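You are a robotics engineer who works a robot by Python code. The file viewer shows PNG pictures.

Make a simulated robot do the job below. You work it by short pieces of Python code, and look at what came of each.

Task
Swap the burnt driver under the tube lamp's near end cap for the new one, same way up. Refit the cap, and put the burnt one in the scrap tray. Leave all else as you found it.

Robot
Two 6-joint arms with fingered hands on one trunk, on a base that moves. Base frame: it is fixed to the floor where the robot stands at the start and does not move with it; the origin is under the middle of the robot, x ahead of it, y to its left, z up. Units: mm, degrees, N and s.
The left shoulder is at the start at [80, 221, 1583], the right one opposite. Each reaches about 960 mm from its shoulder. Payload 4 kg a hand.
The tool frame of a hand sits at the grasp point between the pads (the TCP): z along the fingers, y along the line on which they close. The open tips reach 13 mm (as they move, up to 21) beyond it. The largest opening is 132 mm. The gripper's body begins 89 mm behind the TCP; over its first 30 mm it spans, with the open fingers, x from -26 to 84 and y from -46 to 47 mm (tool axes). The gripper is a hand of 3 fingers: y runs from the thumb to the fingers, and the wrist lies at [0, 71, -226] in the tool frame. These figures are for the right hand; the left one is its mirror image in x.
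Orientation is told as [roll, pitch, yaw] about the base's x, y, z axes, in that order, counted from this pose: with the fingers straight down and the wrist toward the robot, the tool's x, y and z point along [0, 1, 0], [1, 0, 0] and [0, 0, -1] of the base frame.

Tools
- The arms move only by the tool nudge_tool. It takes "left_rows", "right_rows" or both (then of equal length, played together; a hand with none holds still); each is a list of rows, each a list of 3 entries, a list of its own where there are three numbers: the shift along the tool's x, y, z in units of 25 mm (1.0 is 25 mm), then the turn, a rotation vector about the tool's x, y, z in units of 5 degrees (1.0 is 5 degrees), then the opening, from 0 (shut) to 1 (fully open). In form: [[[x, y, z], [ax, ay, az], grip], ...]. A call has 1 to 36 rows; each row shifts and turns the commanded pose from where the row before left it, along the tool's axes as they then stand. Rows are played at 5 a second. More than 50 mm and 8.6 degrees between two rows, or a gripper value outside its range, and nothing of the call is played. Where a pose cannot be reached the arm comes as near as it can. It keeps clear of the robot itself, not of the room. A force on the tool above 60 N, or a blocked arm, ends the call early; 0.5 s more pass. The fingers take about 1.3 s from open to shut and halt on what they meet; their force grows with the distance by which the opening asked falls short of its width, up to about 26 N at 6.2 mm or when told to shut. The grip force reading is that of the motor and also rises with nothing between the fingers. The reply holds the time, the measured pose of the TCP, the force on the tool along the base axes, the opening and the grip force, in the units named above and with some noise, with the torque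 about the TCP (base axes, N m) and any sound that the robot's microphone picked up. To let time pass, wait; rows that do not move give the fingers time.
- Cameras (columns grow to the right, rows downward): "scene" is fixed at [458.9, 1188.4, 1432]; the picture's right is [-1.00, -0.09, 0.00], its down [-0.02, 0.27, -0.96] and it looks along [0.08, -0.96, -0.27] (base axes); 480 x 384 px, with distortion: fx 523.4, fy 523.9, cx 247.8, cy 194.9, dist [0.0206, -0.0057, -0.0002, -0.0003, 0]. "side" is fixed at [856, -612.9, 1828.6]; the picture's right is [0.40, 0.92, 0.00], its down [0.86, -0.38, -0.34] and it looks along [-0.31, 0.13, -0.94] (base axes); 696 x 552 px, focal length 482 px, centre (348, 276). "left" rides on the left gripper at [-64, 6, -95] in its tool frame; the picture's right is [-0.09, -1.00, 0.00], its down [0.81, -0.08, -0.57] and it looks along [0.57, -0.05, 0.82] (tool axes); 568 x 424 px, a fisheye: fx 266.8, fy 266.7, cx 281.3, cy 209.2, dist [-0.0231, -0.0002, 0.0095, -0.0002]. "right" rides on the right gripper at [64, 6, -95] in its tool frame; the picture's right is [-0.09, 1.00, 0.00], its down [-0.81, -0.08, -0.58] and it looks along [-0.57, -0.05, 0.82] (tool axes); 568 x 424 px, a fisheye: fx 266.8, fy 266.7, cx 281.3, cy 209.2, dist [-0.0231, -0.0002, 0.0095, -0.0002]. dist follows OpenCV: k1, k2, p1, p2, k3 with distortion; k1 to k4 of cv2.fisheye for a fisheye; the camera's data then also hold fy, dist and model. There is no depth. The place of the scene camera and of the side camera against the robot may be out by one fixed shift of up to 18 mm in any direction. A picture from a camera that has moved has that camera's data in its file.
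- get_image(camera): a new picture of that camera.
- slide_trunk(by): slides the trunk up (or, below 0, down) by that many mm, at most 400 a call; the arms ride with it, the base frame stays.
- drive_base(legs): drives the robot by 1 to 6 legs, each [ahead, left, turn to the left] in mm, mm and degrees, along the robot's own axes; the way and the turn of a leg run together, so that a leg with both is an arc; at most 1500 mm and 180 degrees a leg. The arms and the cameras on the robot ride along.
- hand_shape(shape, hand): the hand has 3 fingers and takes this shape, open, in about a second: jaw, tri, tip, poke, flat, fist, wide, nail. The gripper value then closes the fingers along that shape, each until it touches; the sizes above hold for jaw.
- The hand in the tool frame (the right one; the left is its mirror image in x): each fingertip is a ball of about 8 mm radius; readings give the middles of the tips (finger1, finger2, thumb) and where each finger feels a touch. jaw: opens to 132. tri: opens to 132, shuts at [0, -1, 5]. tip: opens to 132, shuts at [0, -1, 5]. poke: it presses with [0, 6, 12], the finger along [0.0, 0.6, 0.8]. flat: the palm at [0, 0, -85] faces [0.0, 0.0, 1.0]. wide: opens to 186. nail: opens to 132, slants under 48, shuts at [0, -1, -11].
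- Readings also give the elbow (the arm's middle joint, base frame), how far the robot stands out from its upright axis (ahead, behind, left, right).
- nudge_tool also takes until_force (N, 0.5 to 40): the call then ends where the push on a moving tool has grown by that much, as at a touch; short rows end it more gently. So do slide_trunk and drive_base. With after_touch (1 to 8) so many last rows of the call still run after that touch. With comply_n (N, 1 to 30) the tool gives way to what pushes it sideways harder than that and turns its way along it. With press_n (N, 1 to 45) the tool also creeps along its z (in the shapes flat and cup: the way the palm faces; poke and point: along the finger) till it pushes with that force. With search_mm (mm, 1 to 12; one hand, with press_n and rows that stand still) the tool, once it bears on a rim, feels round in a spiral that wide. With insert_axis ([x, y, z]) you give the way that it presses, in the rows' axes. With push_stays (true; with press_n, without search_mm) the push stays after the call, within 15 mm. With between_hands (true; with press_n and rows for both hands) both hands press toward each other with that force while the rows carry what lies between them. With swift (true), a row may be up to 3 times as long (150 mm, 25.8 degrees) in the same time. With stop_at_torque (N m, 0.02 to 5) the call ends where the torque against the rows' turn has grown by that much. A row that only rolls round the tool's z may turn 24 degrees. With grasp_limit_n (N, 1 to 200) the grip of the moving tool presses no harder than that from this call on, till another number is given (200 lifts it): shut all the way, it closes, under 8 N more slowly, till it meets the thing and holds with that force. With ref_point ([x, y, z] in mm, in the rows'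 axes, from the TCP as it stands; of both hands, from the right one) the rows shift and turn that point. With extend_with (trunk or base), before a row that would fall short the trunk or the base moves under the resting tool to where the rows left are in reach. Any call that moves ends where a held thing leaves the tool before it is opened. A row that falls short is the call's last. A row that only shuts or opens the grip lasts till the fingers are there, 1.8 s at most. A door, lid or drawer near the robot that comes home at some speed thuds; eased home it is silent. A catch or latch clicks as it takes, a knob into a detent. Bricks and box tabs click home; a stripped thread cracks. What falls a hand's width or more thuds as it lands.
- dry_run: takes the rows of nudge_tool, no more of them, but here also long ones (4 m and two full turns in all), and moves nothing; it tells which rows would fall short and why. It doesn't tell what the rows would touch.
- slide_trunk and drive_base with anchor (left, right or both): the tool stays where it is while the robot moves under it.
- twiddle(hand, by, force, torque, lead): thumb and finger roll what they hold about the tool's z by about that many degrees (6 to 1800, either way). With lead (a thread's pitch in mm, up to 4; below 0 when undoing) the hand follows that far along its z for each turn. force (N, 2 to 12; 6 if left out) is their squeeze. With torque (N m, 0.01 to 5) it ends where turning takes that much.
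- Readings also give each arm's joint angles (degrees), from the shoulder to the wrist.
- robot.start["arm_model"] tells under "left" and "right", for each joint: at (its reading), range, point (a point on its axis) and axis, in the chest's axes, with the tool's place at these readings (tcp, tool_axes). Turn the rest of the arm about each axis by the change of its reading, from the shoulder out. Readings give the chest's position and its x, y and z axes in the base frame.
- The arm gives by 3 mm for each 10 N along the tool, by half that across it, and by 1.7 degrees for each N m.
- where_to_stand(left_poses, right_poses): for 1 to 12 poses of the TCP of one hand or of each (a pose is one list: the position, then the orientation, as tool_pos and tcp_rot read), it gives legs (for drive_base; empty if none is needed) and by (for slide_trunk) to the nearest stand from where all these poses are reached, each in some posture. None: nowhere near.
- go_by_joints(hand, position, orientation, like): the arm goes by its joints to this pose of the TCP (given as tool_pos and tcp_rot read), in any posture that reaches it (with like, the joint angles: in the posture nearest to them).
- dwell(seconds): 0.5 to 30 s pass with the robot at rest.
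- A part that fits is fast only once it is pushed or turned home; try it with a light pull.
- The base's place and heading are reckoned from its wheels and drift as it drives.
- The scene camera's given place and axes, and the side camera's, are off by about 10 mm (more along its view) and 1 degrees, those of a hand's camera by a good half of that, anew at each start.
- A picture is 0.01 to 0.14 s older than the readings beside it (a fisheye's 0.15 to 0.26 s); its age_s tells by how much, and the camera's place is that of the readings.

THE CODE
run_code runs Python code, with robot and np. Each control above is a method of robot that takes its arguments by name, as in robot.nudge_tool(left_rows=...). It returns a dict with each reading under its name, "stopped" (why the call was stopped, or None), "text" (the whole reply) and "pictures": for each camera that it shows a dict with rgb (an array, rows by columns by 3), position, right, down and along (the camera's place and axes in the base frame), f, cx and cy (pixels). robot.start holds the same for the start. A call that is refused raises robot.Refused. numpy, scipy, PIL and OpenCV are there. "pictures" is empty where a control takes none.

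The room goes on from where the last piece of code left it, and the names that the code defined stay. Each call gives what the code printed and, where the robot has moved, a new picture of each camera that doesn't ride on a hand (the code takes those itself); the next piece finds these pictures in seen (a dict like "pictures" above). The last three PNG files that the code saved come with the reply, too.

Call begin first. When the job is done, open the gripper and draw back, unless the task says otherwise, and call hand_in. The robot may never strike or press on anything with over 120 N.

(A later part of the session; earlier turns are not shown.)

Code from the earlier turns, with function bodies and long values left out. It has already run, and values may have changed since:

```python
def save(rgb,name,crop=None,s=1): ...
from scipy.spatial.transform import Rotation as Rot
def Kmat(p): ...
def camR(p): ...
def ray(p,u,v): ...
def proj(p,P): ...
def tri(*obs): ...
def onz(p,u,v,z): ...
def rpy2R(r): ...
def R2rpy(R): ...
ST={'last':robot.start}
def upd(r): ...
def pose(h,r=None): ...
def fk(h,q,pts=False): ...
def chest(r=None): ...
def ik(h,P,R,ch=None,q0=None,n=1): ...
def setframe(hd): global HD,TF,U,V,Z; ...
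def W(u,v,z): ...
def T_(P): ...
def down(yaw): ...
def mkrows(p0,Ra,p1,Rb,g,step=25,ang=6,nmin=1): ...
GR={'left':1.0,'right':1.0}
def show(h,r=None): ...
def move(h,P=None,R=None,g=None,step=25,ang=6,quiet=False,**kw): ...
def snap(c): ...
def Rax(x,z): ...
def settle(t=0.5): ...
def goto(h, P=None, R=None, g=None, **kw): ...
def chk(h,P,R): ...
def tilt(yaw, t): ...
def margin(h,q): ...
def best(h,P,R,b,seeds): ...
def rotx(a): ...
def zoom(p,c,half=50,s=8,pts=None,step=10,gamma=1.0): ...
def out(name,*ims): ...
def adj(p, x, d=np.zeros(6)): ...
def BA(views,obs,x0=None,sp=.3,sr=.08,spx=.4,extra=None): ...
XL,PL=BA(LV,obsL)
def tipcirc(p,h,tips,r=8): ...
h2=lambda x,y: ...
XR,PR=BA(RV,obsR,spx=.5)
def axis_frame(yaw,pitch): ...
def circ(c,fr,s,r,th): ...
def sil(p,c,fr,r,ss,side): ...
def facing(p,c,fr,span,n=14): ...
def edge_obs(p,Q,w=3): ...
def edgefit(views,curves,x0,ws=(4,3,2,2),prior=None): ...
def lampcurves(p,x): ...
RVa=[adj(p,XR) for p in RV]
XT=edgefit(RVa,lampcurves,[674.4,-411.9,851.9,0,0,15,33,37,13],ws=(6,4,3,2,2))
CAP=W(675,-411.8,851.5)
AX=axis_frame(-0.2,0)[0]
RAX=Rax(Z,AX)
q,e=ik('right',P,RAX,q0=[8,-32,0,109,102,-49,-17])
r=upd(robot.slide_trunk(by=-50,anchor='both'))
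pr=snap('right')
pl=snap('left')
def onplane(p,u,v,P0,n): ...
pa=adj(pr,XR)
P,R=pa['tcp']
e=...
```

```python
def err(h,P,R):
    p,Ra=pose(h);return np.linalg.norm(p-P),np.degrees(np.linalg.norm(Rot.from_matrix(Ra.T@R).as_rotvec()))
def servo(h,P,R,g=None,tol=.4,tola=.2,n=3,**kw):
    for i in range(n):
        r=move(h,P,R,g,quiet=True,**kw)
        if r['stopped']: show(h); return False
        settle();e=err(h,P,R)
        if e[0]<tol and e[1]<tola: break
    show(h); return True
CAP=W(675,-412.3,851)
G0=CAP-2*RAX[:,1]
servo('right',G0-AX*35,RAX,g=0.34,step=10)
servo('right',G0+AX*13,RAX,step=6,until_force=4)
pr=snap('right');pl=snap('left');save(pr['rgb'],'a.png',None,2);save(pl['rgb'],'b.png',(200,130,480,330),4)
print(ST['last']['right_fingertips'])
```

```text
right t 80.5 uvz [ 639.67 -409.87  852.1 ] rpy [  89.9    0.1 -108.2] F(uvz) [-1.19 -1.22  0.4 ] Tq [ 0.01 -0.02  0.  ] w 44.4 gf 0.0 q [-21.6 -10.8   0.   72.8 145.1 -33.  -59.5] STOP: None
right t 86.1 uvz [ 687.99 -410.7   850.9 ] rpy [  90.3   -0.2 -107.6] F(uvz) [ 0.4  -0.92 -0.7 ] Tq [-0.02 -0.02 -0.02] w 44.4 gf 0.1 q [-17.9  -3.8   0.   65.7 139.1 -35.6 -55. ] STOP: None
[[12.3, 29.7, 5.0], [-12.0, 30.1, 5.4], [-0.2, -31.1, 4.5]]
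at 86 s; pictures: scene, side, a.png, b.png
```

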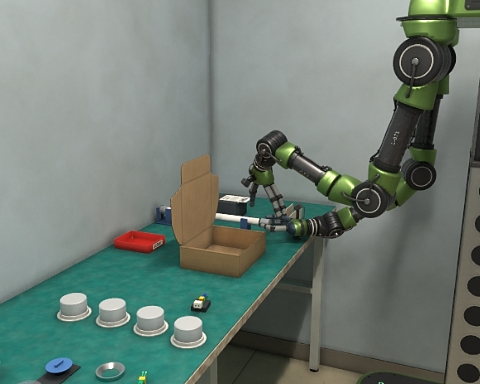

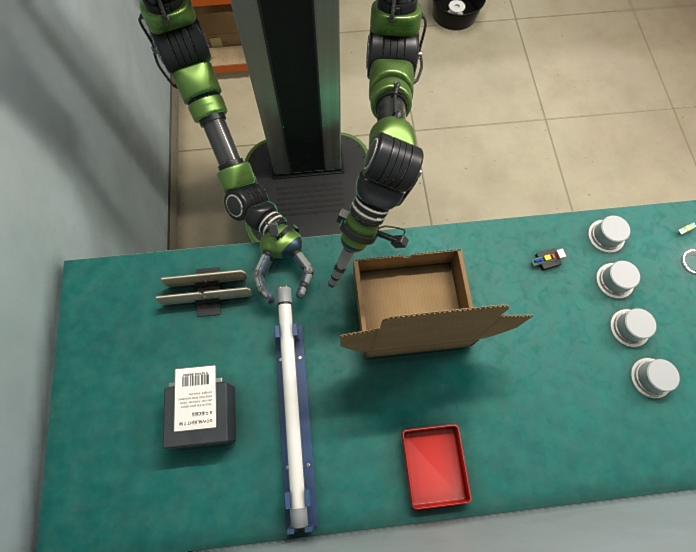

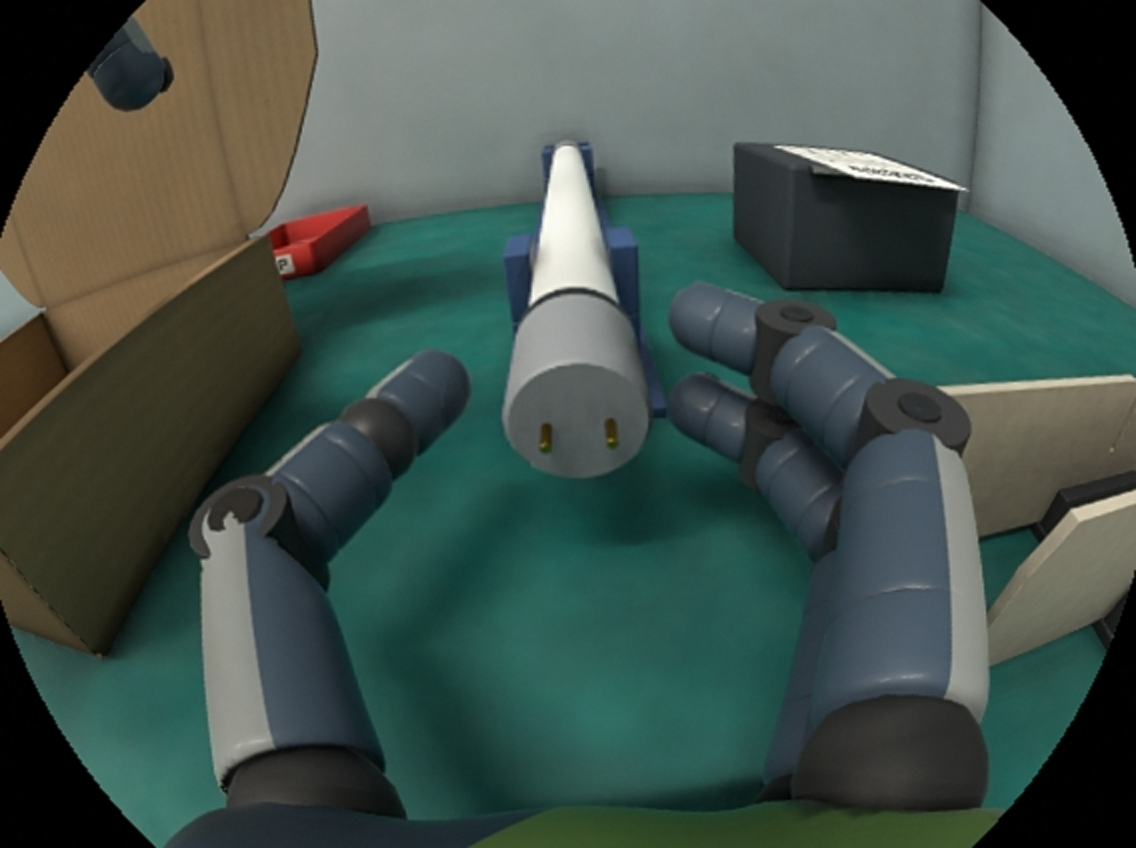

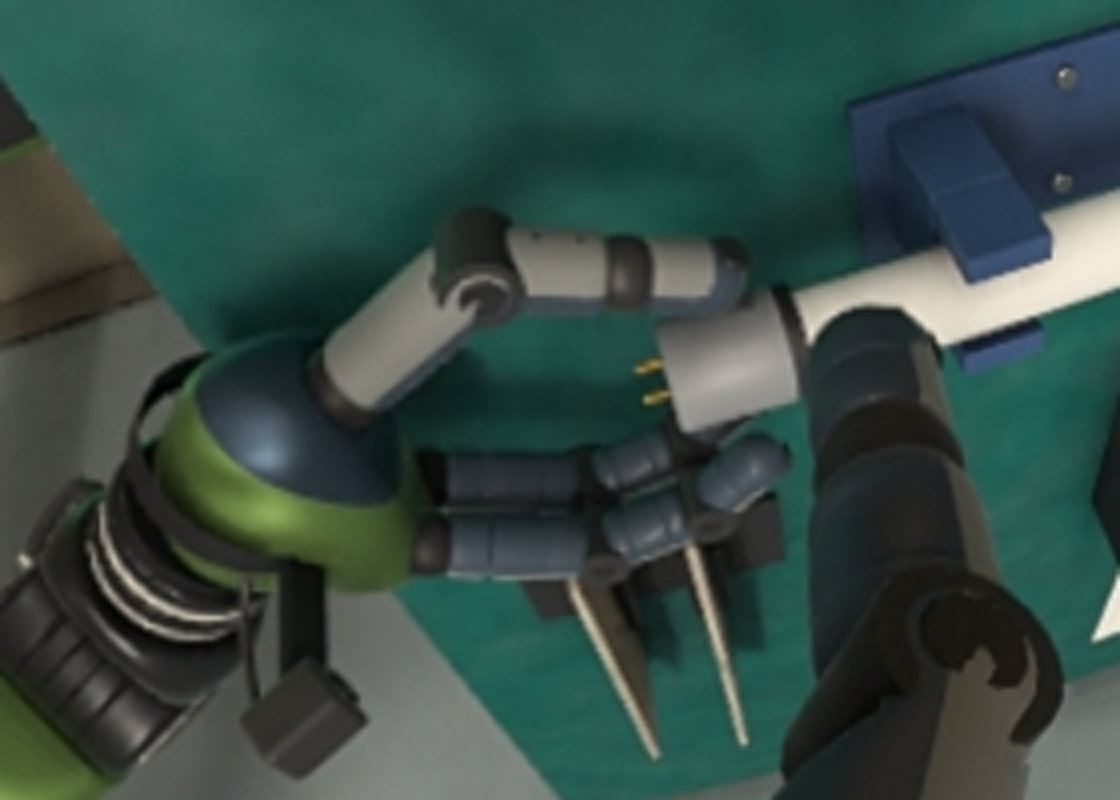

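```python
pa=adj(pr,XR);x=edgefit([pa],lampcurves,XT,ws=(4,2,2),prior=lambda y:(y-XT)*np.array([.3,.3,.3,.3,10,30,30,30,30]))
P,R=pa['tcp'];print('cap face in tool',R.T@(W(*x[:3])-P))
PRE=pr;PREL=pl
def grip(h,g,n=2,**kw):
    GR[h]=g; r=upd(robot.nudge_tool(**{h+'_rows':[[[0,0,0],[0,0,0],g]]*n},**kw)); return r
r=grip('right',0,4,grasp_limit_n=8);show('right');print(r['right_fingertips'])
r=grip('right',0,4,grasp_limit_n=200);settle();show('right');print(ST['last']['text'])
pr=snap('right');save(pr['rgb'],'a.png',(140,60,430,290),4)
```

```text
n 113 med 0.19 x [ 676.18 -411.2   849.18   -0.16   -0.18   14.68   35.87   35.89   12.92]
cap face in tool [ -1.66   0.5  -11.81]
right t 88.7 uvz [ 686.97 -411.13  852.5 ] rpy [  90.3   -0.2 -107.6] F(uvz) [ 1.35 -0.94  0.3 ] Tq [0.01 0.03 0.01] w 23.2 gf 5.8 q [-17.9  -4.1   0.   66.2 138.9 -35.3 -54.8] STOP: None
[[12.4, 18.3, 5.1], [-12.0, 20.1, 6.5], [0.9, -21.1, 4.3]]
right t 90.3 uvz [ 688.57 -409.88  851.7 ] rpy [  90.3    0.  -107.6] F(uvz) [ 2.89 -1.18  0.5 ] Tq [ 0.02  0.03 -0.08] w 23.1 gf 25.9 q [-18.   -4.    0.   66.1 139.3 -35.3 -55.1] STOP: None
t: 90.3
left_tool_pos: [528.8, -452.6, 949.8]
left_tcp_rot: [10.2, -0.2, 132.3]
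left_ft_force: [-0.4, 0.0, 0.4]
left_mean force: [0.2, 0.46, 0.03]
left_wrist_torque: [0.01, -0.02, 0.0]
left_grip_width: 131.7
left_gripper_force: 0.0
left_shape: jaw
left_fingertips: [[-12.3, 73.9, 4.5], [11.9, 73.5, 4.9], [0.8, -74.6, 3.6]]
left_joint angles: [-9.6, 9.3, 0.0, 106.5, 20.7, -80.1, 166.5]
left_elbow: [219.3, -223.7, 1058.6]
right_tool_pos: [532.4, -598.9, 851.7]
right_tcp_rot: [90.3, 0.0, -107.6]
right_ft_force: [2.4, -2.0, 0.5]
right_mean force: [2.35, -1.21, 0.02]
right_wrist_torque: [0.03, 0.02, -0.08]
right_grip_width: 23.1
right_gripper_force: 25.9
right_shape: jaw
right_fingertips: [[11.7, 16.7, 4.1], [-12.0, 18.4, 4.5], [-0.3, -18.9, 3.3]]
right_touch: [[8.0, 11.5, 4.2], [-9.1, 15.2, 4.7], [-1.0, -15.2, 2.9]]
right_joint angles: [-18.0, -4.0, 0.0, 66.1, 139.3, -35.3, -55.1]
right_elbow: [8.3, -598.8, 1045.3]
trunk travel left (down, up): [-673.0, 167.0]
robot x, y, heading: [-11.6, -362.2, -18.0]
stands out: [619.0, 290.0, 303.0, 311.0]
chest position: [-8.7, -364.9, 1422.4]
chest axes: [[0.9517, -0.3071, -0.0023], [0.3071, 0.9517, 0.0001], [0.0022, -0.0008, 1.0]]
at 90 s; pictures: scene, side, a.png
```

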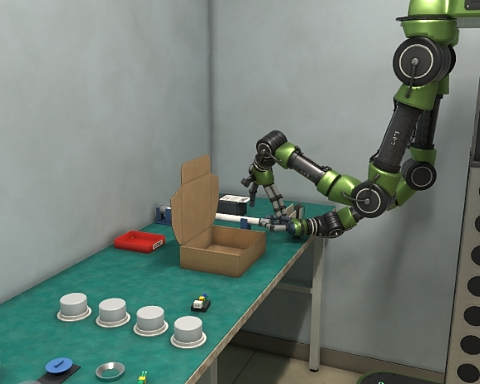

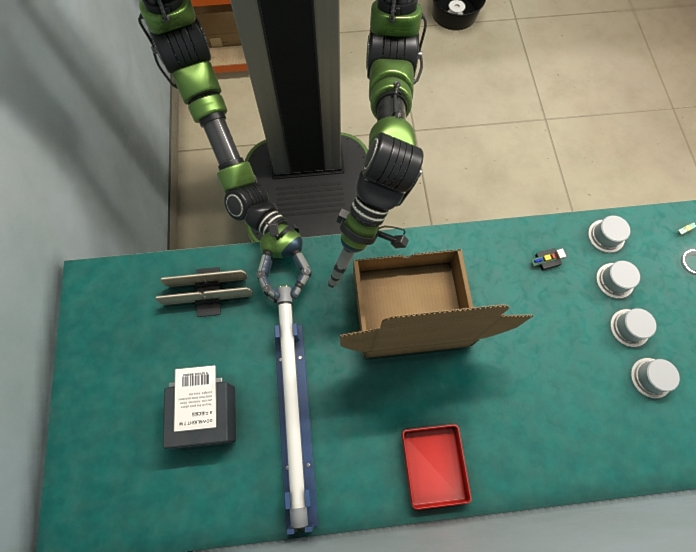

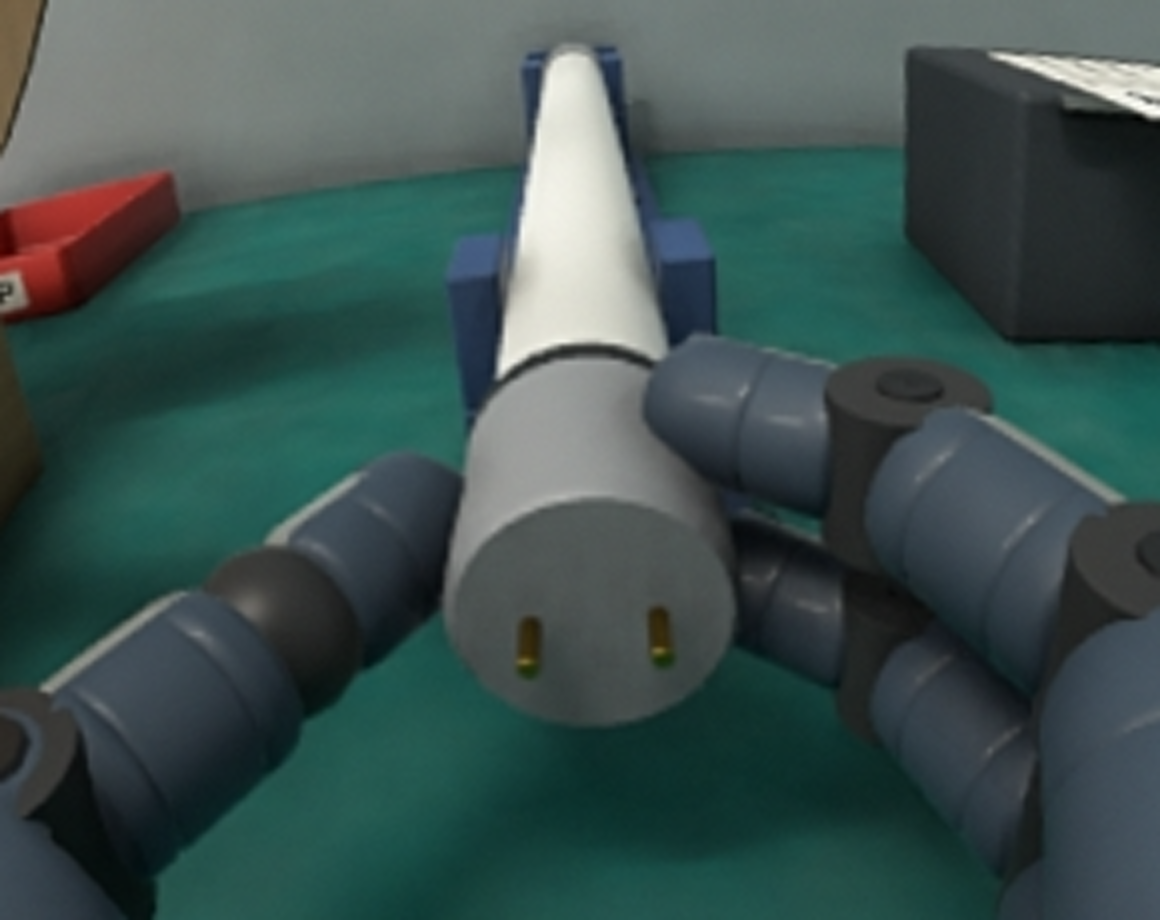

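```python
GRASP_CAP=pose('right'); PG=pr
def step(h,d,rv=(0,0,0),n=1,still=2,**kw):
    # d: shift in base frame (mm), split in n rows, then rows at rest
    R=pose(h)[1];row=[list(map(float,R.T@np.array(d,float)/n/25)),list(map(float,R.T@np.array(rv,float)/n/5)),GR[h]]
    r=upd(robot.nudge_tool(**{h+'_rows':[row]*n+[[[0,0,0],[0,0,0],GR[h]]]*still},**kw));return r
def brief(h,r=None):
    r=r or ST['last'];F=r.get(h+'_mean force',r[h+'_ft_force'])
    extra=[l for l in r['text'].split('\n') if any(k in l.lower() for k in('sound','click','thud','heard','left the','slid'))]
    print(T_(r[h+'_tool_pos']).round(1),'F',T_(F).round(1),'Tq',T_(r[h+'_wrist_torque']),'w',r[h+'_grip_width'],r['stopped'],extra)
    return T_(F)
for i in range(6):
    step('right',-AX*1.5,still=3);F=brief('right')
    if abs(F[0])>22 or ST['last']['stopped']: break
pr=snap('right');pl=snap('left');save(pr['rgb'],'a.png',(140,60,430,290),4);save(pl['rgb'],'b.png',(280,130,560,330),4)
```

```text
[ 686.9 -410.5  853.6] F [ 0.2 -0.6  0. ] Tq [ 0.   -0.01 -0.01] w 23.1 None ['heard: pop']
[ 683.4 -410.8  853.2] F [ 0.3 -0.2  0.4] Tq [-0.03  0.01 -0.04] w 23.1 None []
[ 682.6 -410.4  852.8] F [ 0.4 -0.6 -0. ] Tq [-0.01  0.02 -0.01] w 23.0 None []
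[ 681.1 -410.7  852. ] F [ 0.2 -0.8 -0.3] Tq [ 0.03  0.03 -0.01] w 23.0 None []
[ 680.5 -409.5  851.9] F [ 0.3 -0.9 -0.2] Tq [0.02 0.02 0.02] w 23.0 None []
[ 679.2 -409.5  853.1] F [ 0.2 -1.1 -0.1] Tq [-0.02  0.03  0.01] w 23.0 None []
at 96 s; pictures: scene, side, a.png, b.png
```

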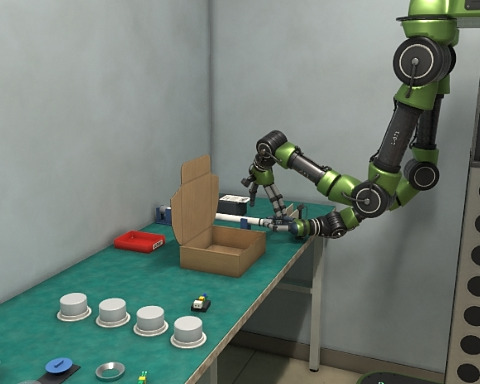

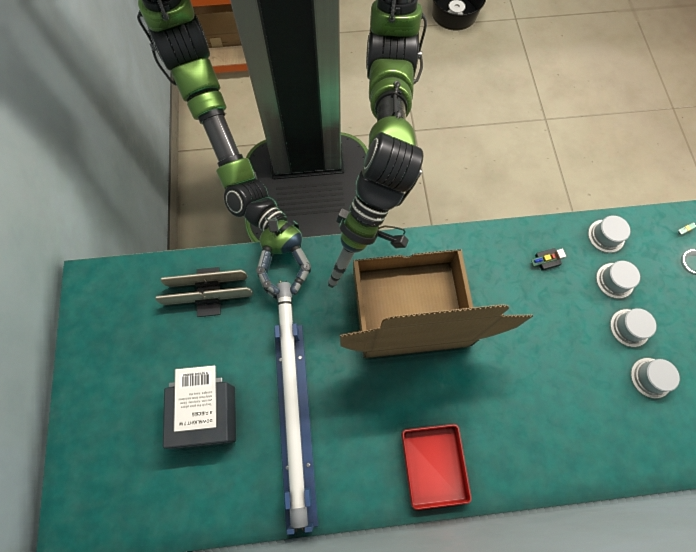

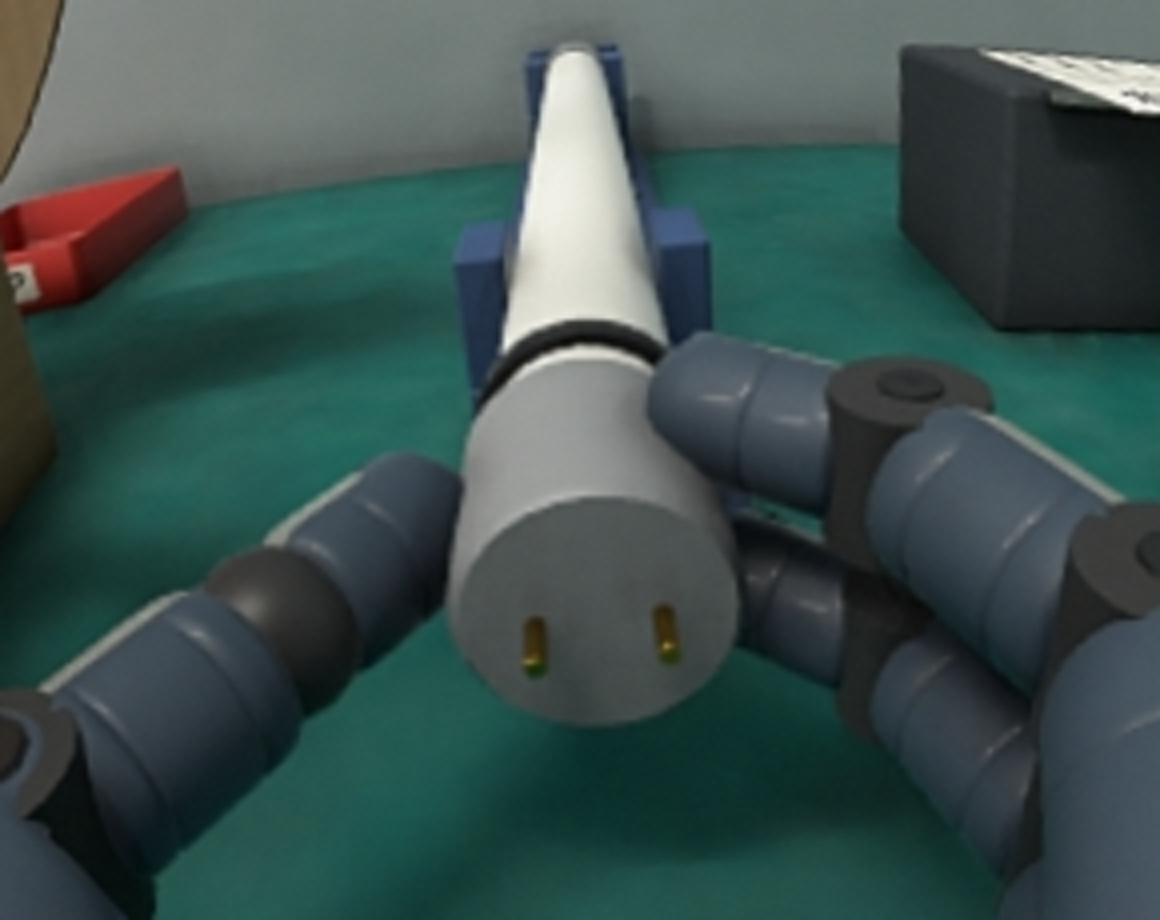

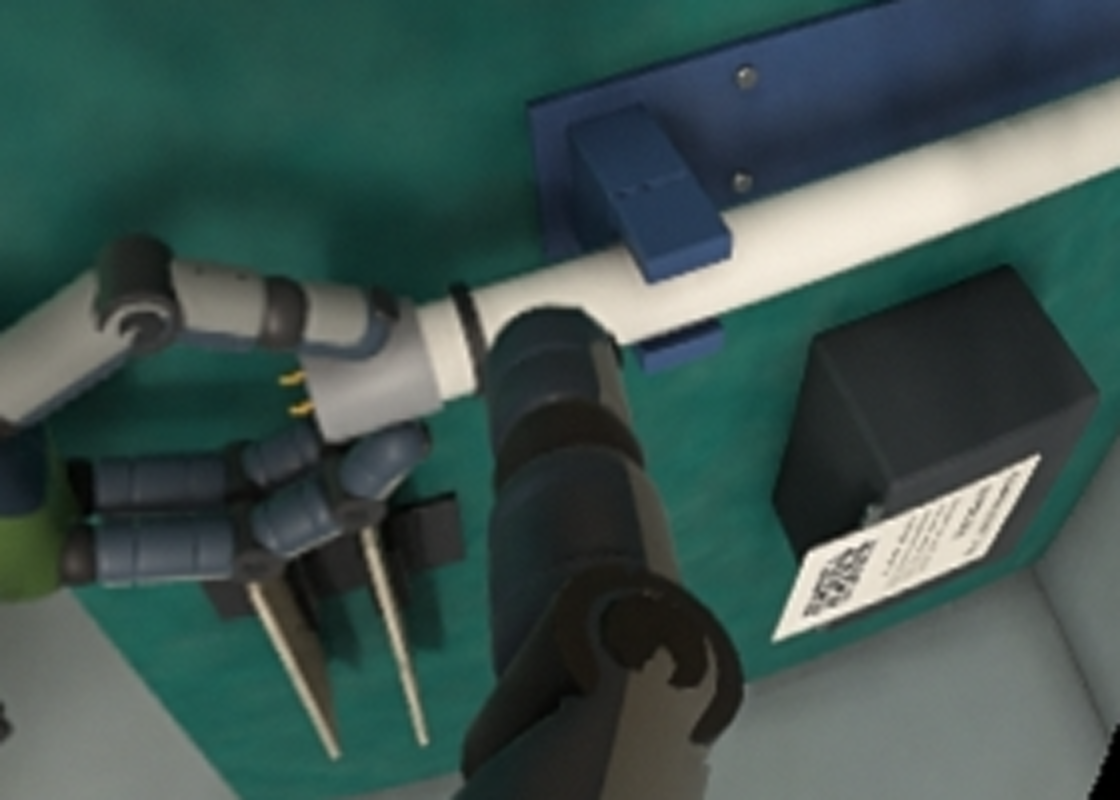

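```python
CAPLOG=[(9,pr,pl)]
d=9
for s in (4,4,4,4,5,10,10):
    step('right',-AX*s,n=2,still=3);F=brief('right');d+=s
    CAPLOG.append((d,snap('right'),snap('left')))
    if np.linalg.norm(F)>8 or ST['last']['stopped']: break
pr,pl=CAPLOG[-1][1:]
save(pr['rgb'],'a.png',(140,60,430,290),4);save(pl['rgb'],'b.png',(280,130,560,330),4)
```

```text
[ 674.2 -410.3  852.4] F [-0.1  0.1  0.4] Tq [ 0.03 -0.   -0.02] w 23.0 None []
[ 670.9 -411.9  852.1] F [-0.2  0.2 -0. ] Tq [0.01 0.   0.  ] w 22.8 None []
[ 665.9 -409.1  852.6] F [-0.1 -0.3 -0.1] Tq [-0.01 -0.01 -0.06] w 22.0 None []
[ 662.2 -409.3  852.1] F [ 0.2 -0.3 -0.1] Tq [ 0.03 -0.04 -0.01] w 22.0 None []
[ 657.1 -410.1  852.3] F [-0.  -0.1  0.3] Tq [-0.01 -0.    0.01] w 22.2 None []
[ 647.7 -410.6  851.9] F [-0.2  0.1  0.1] Tq [-0.04 -0.02  0.  ] w 22.2 None []
[ 636.9 -410.7  852.6] F [ 0.  -0.   0.2] Tq [-0.    0.01 -0.03] w 22.2 None []
at 104 s; pictures: scene, side, a.png, b.png
```

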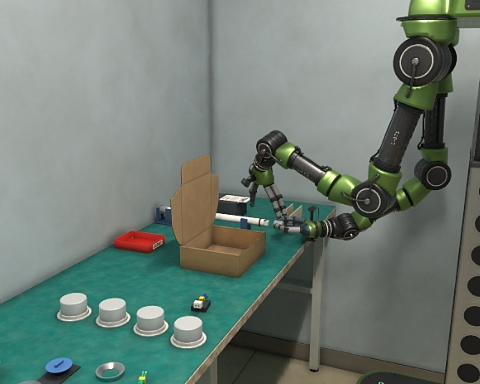

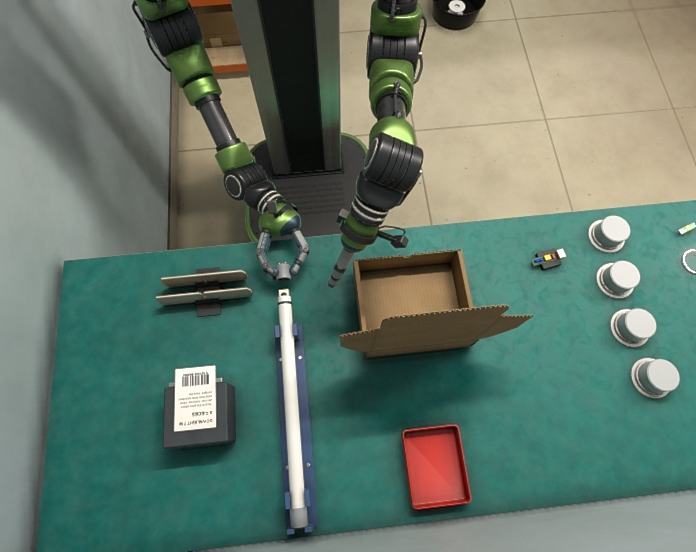

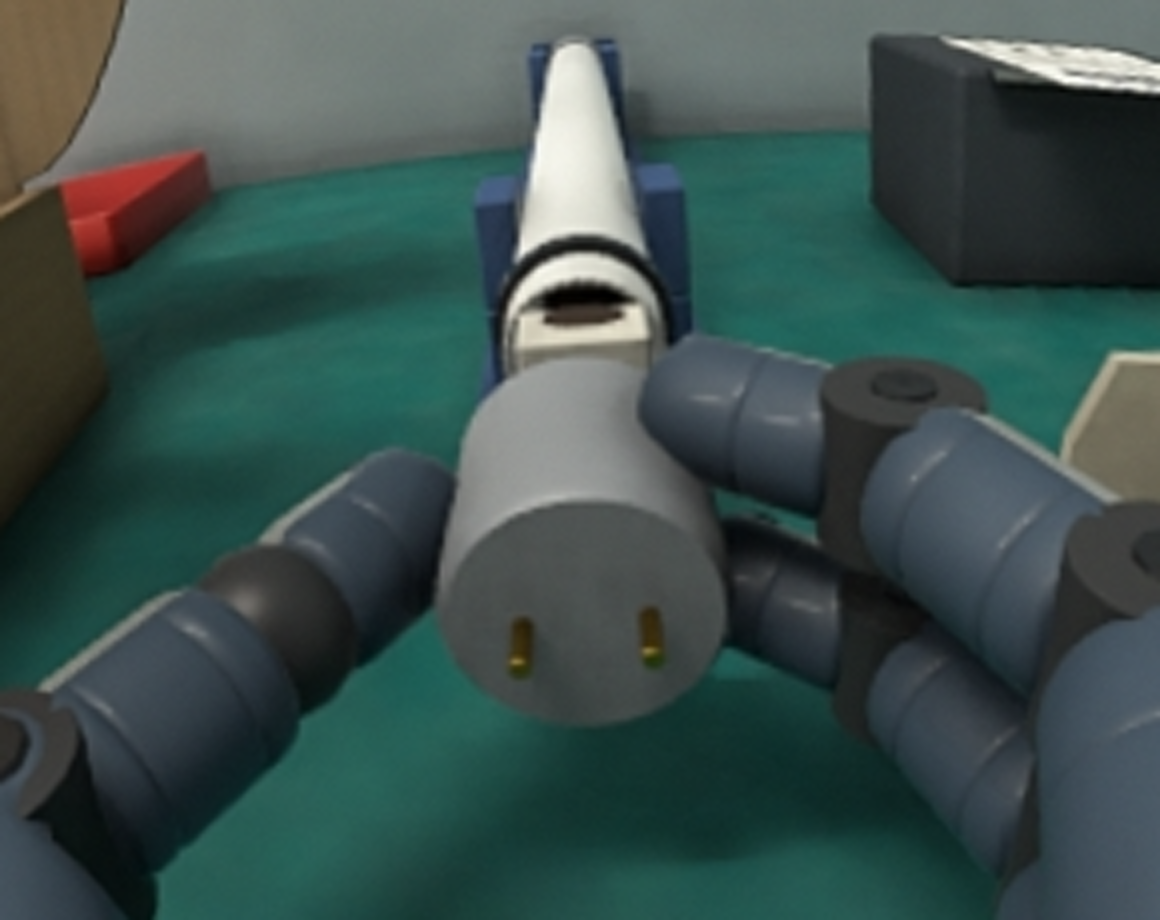

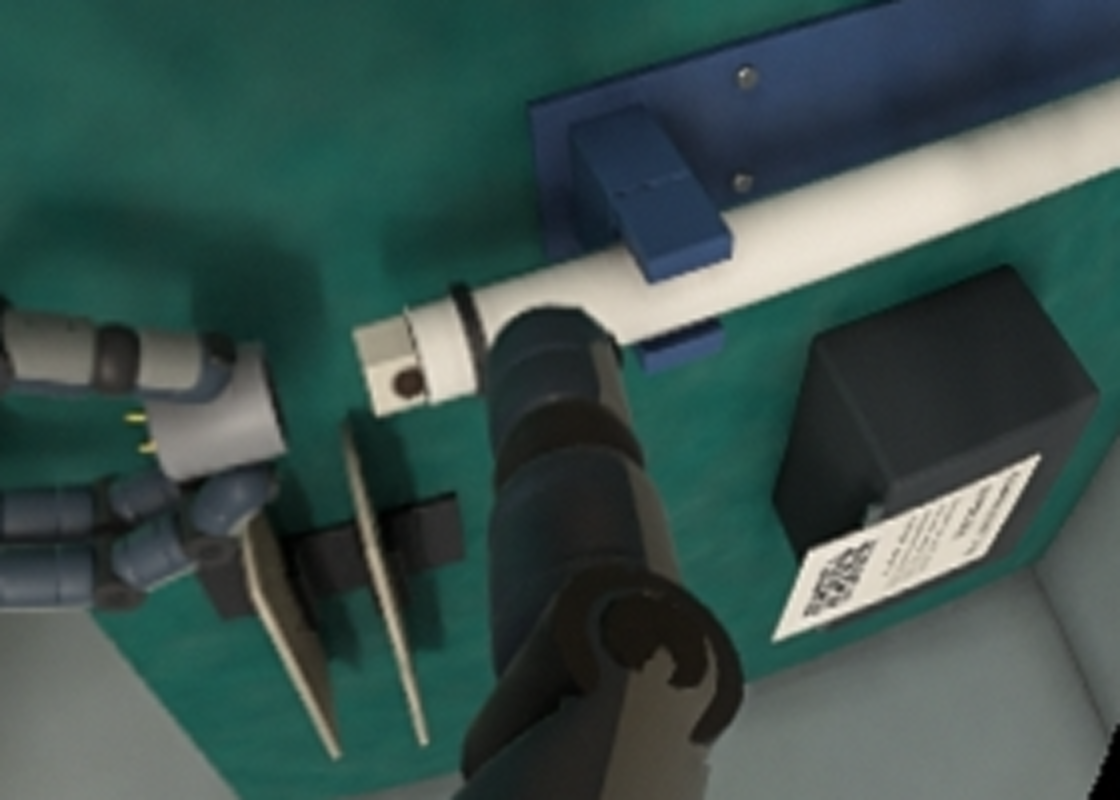

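```python
CAPOUT=pose('right')
def rz(a): return Rot.from_euler('z',a,degrees=True).as_matrix()
goto('right',W(637,-411,885),RAX,step=10);B1=snap('right')
goto('right',W(625,-411,925),RAX,step=15)
P,R=W(540,-660,925),rz(40)@RAX
if chk('right',P,R): goto('right',P,R)
print(ST['last']['stands out'])
pr=snap('right');out('a.png',zoom(B1,proj(adj(B1,XR),W(690,-412,851)),60,7));save(pr['rgb'],'b.png',None,2)
```

```text
right t 105.6 uvz [ 636.44 -410.58  884.5 ] rpy [  89.6    0.2 -107.6] F(uvz) [ 0.82 -0.26 -0.3 ] Tq [ 0.01  0.01 -0.01] w 22.2 gf 18.1 q [-21.4 -14.1   0.   82.1 137.4 -28.6 -50.8] STOP: None
right t 107.2 uvz [ 624.44 -411.13  926.1 ] rpy [  89.9    0.  -107.9] F(uvz) [ 0.9  -1.18  0.5 ] Tq [0.01 0.   0.01] w 22.2 gf 18.4 q [-22.5 -18.3   0.   92.7 130.7 -23.3 -43.2] STOP: None
right hand would fall short: row 5, 6 (row 5: joint 5 at its end (1 is at the shoulder); short by 8.0 mm and 1.0 degrees; the last pose is in reach with the trunk moved by -400.0 mm; with extend_with the robot looks for a place from which the rows are in reach)
right fingertips at the last pose, as now bent (base frame): [[326.0, -805.0, 937.0], [328.0, -809.0, 913.0], [312.0, -773.0, 924.0]]
[619.0, 290.0, 303.0, 320.0]
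at 107 s; pictures: scene, side, a.png, b.png
```

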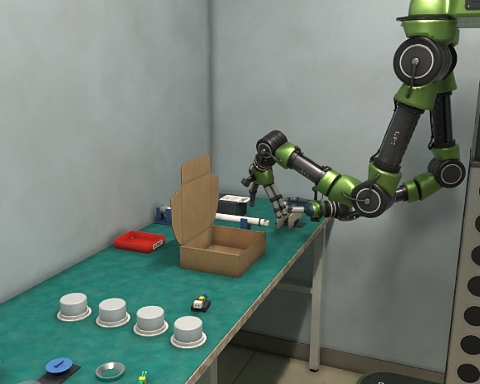

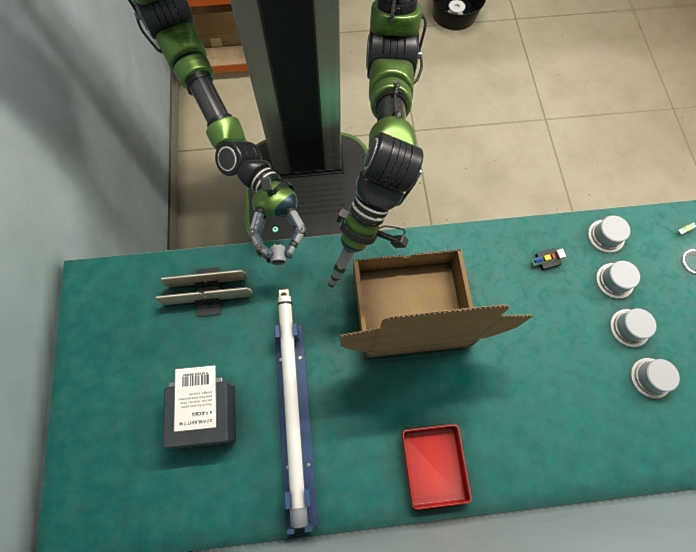

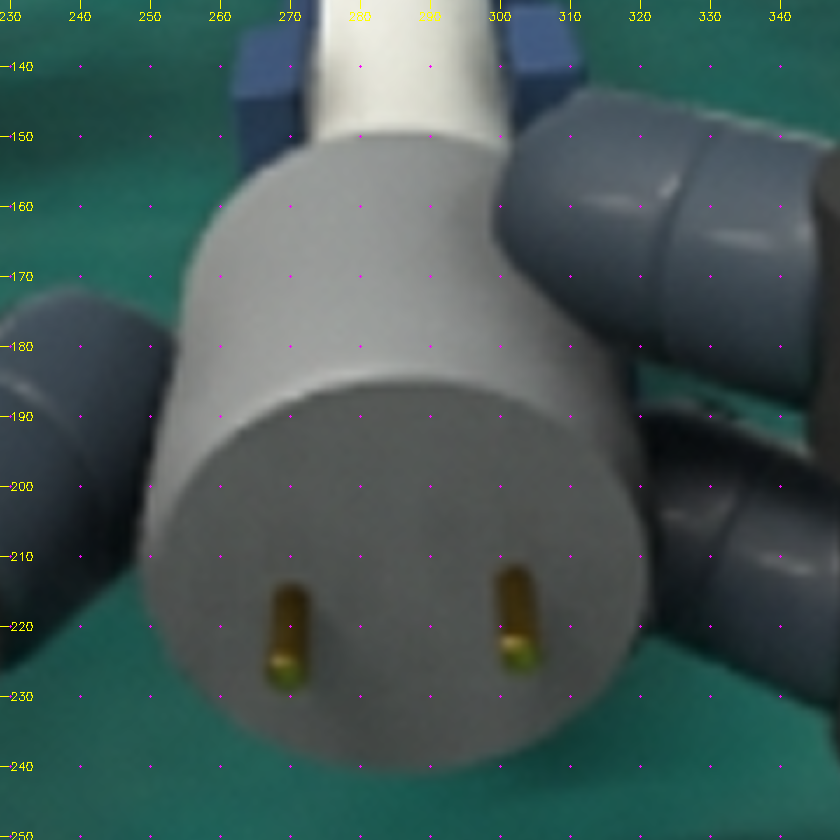

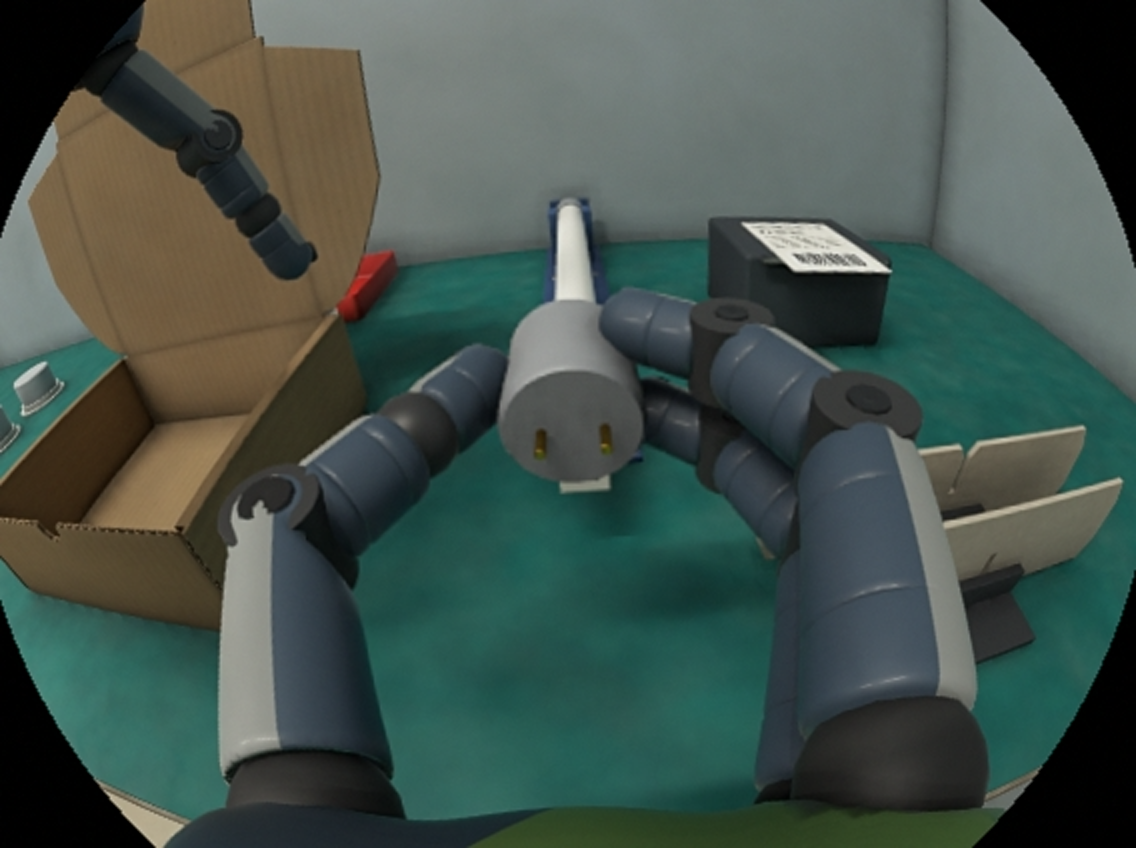

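```python
c0=T_(ST['last']['chest position']);print(c0)
qR=ST['last']['right_joint angles']
for tz in (1420,1330):
  b=(c0[0],c0[1],tz)
  for P,yw in [(W(620,-680,925),20),(W(660,-640,925),30),(W(700,-640,930),40),(W(600,-700,930),10)]:
    q,e=ik('right',P,rz(yw)@RAX,(W(*b),TF),qR);print(tz,T_(P),yw,q.round(0),round(e,1))
for tz in (1480,1420,1350,1300):
  b=(c0[0],c0[1],tz)
  for t in (-15,-25):
    a=best('left',W(650,205,823),tilt(190,t),b,[[40,15,0,79,21,-59,147]]);a0=best('left',W(650,205,900),tilt(190,t),b,[[40,15,0,79,21,-59,147]])
    a1=best('left',W(687,-412,851),tilt(270,t),b,[[-30,20,0,70,-30,-100,-85]])
    a2=best('left',W(600,-412,851),tilt(270,t),b,[[-30,20,0,70,-30,-100,-85]])
    print('  L',tz,t,*[[x.round(0).tolist() for x in k] for k in (a,a0,a1,a2)])
```

```text
[ 101.36 -349.3  1423.5 ]
1420 [ 620. -680.  925.] 20 [  45.   -0.    0.   76.   86. -104.  -15.] 0.0
1420 [ 660. -640.  925.] 30 [  37.    7.    0.   67.   85. -107.  -16.] 0.0
1420 [ 700. -640.  930.] 40 [  35.   21.    0.   48.   81. -113.  -22.] 0.0
1420 [ 600. -700.  930.] 10 [ 49.  -7.   0.  83.  88. -98. -13.] 0.0
1330 [ 620. -680.  925.] 20 [  45.   -3.    0.   95.   90. -105.    2.] 0.0
1330 [ 660. -640.  925.] 30 [  37.    4.    0.   87.   90. -107.    1.] 0.0
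1330 [ 700. -640.  930.] 40 [  35.   16.    0.   72.   89. -114.   -2.] 0.0
1330 [ 600. -700.  930.] 10 [ 49.  -9.   0. 101.  90. -98.   2.] 0.0
  L 1480 -15 [[44.0, 32.0, 0.0, 41.0, 42.0, -51.0, 131.0]] [[44.0, 27.0, 0.0, 62.0, 35.0, -64.0, 143.0]] [[-38.0, 38.0, 0.0, 35.0, -39.0, -91.0, -40.0]] [[-44.0, 22.0, 0.0, 62.0, -38.0, -103.0, -42.0]]
  L 1480 -25 [] [[47.0, 32.0, 0.0, 52.0, 44.0, -67.0, 140.0]] [[-41.0, 31.0, 0.0, 45.0, -44.0, -90.0, -34.0]] [[-48.0, 17.0, 0.0, 66.0, -43.0, -100.0, -34.0]]
  L 1420 -15 [[44.0, 27.0, 0.0, 58.0, 36.0, -62.0, 141.0]] [[44.0, 26.0, 0.0, 73.0, 33.0, -73.0, 149.0]] [[-38.0, 33.0, 0.0, 54.0, -40.0, -102.0, -49.0]] [[-44.0, 20.0, 0.0, 74.0, -40.0, -111.0, -49.0]]
  L 1420 -25 [[47.0, 33.0, 0.0, 47.0, 46.0, -64.0, 137.0]] [[47.0, 30.0, 0.0, 64.0, 42.0, -75.0, 148.0]] [[-41.0, 27.0, 0.0, 61.0, -45.0, -99.0, -43.0]] [[-48.0, 16.0, 0.0, 78.0, -45.0, -108.0, -42.0]]
  L 1350 -15 [[44.0, 26.0, 0.0, 72.0, 33.0, -72.0, 148.0]] [[44.0, 28.0, 0.0, 82.0, 32.0, -82.0, 155.0]] [[-38.0, 32.0, 0.0, 67.0, -42.0, -111.0, -58.0]] []
  L 1350 -25 [[47.0, 30.0, 0.0, 63.0, 42.0, -74.0, 147.0]] [[47.0, 31.0, 0.0, 75.0, 40.0, -83.0, 156.0]] [[-41.0, 27.0, 0.0, 73.0, -47.0, -107.0, -52.0]] []
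  L 1300 -15 [[44.0, 27.0, 0.0, 79.0, 32.0, -78.0, 153.0]] [[44.0, 30.0, 0.0, 87.0, 31.0, -88.0, 159.0]] [] []
  L 1300 -25 [[47.0, 30.0, 0.0, 71.0, 41.0, -80.0, 153.0]] [[47.0, 33.0, 0.0, 80.0, 40.0, -89.0, 160.0]] [[-41.0, 28.0, 0.0, 80.0, -49.0, -112.0, -58.0]] []
at 107 s; pictures: none, as the robot has not moved
```

```python
P,R=W(640,-655,930),rz(22)@RAX
if chk('right',P,R): goto('right',P,R)
print(ST['last']['stands out'])
r=upd(robot.hand_shape(shape='tip',hand='left'));print(r['left_fingertips'],r['left_grip_width'])
TIPV=[]
for g in (0.3,0.15):
    r=grip('left',g,3);settle();r=ST['last'];print(g,r['left_fingertips'],r['left_grip_width']);TIPV.append((snap('left'),r['left_fingertips']))
save(TIPV[0][0]['rgb'],'a.png',None,2);save(TIPV[1][0]['rgb'],'b.png',None,2);pr=snap('right');save(pr['rgb'],'c.png',None,2)
```

```text
right t 110.4 uvz [ 641.5  -655.72  929.3 ] rpy [ 90.   -0.1 -86. ] F(uvz) [-0.13 -0.25  0.6 ] Tq [-0.    0.01  0.03] w 22.8 gf 17.9 q [  39.7    0.1    0.    76.3   87.2 -101.2  -14.1] STOP: None
[619.0, 290.0, 302.0, 509.0]
[[-12.3, 73.9, 4.5], [11.9, 73.5, 4.9], [0.8, -74.6, 3.6]] 131.7
0.3 [[-12.3, 26.9, 5.7], [12.8, 27.0, 4.9], [-0.1, -30.0, 4.4]] 39.9
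0.15 [[-11.5, 18.1, 5.2], [11.2, 17.8, 4.9], [0.3, -18.0, 4.6]] 18.5
at 116 s; pictures: scene, side, a.png, b.png, c.png
```

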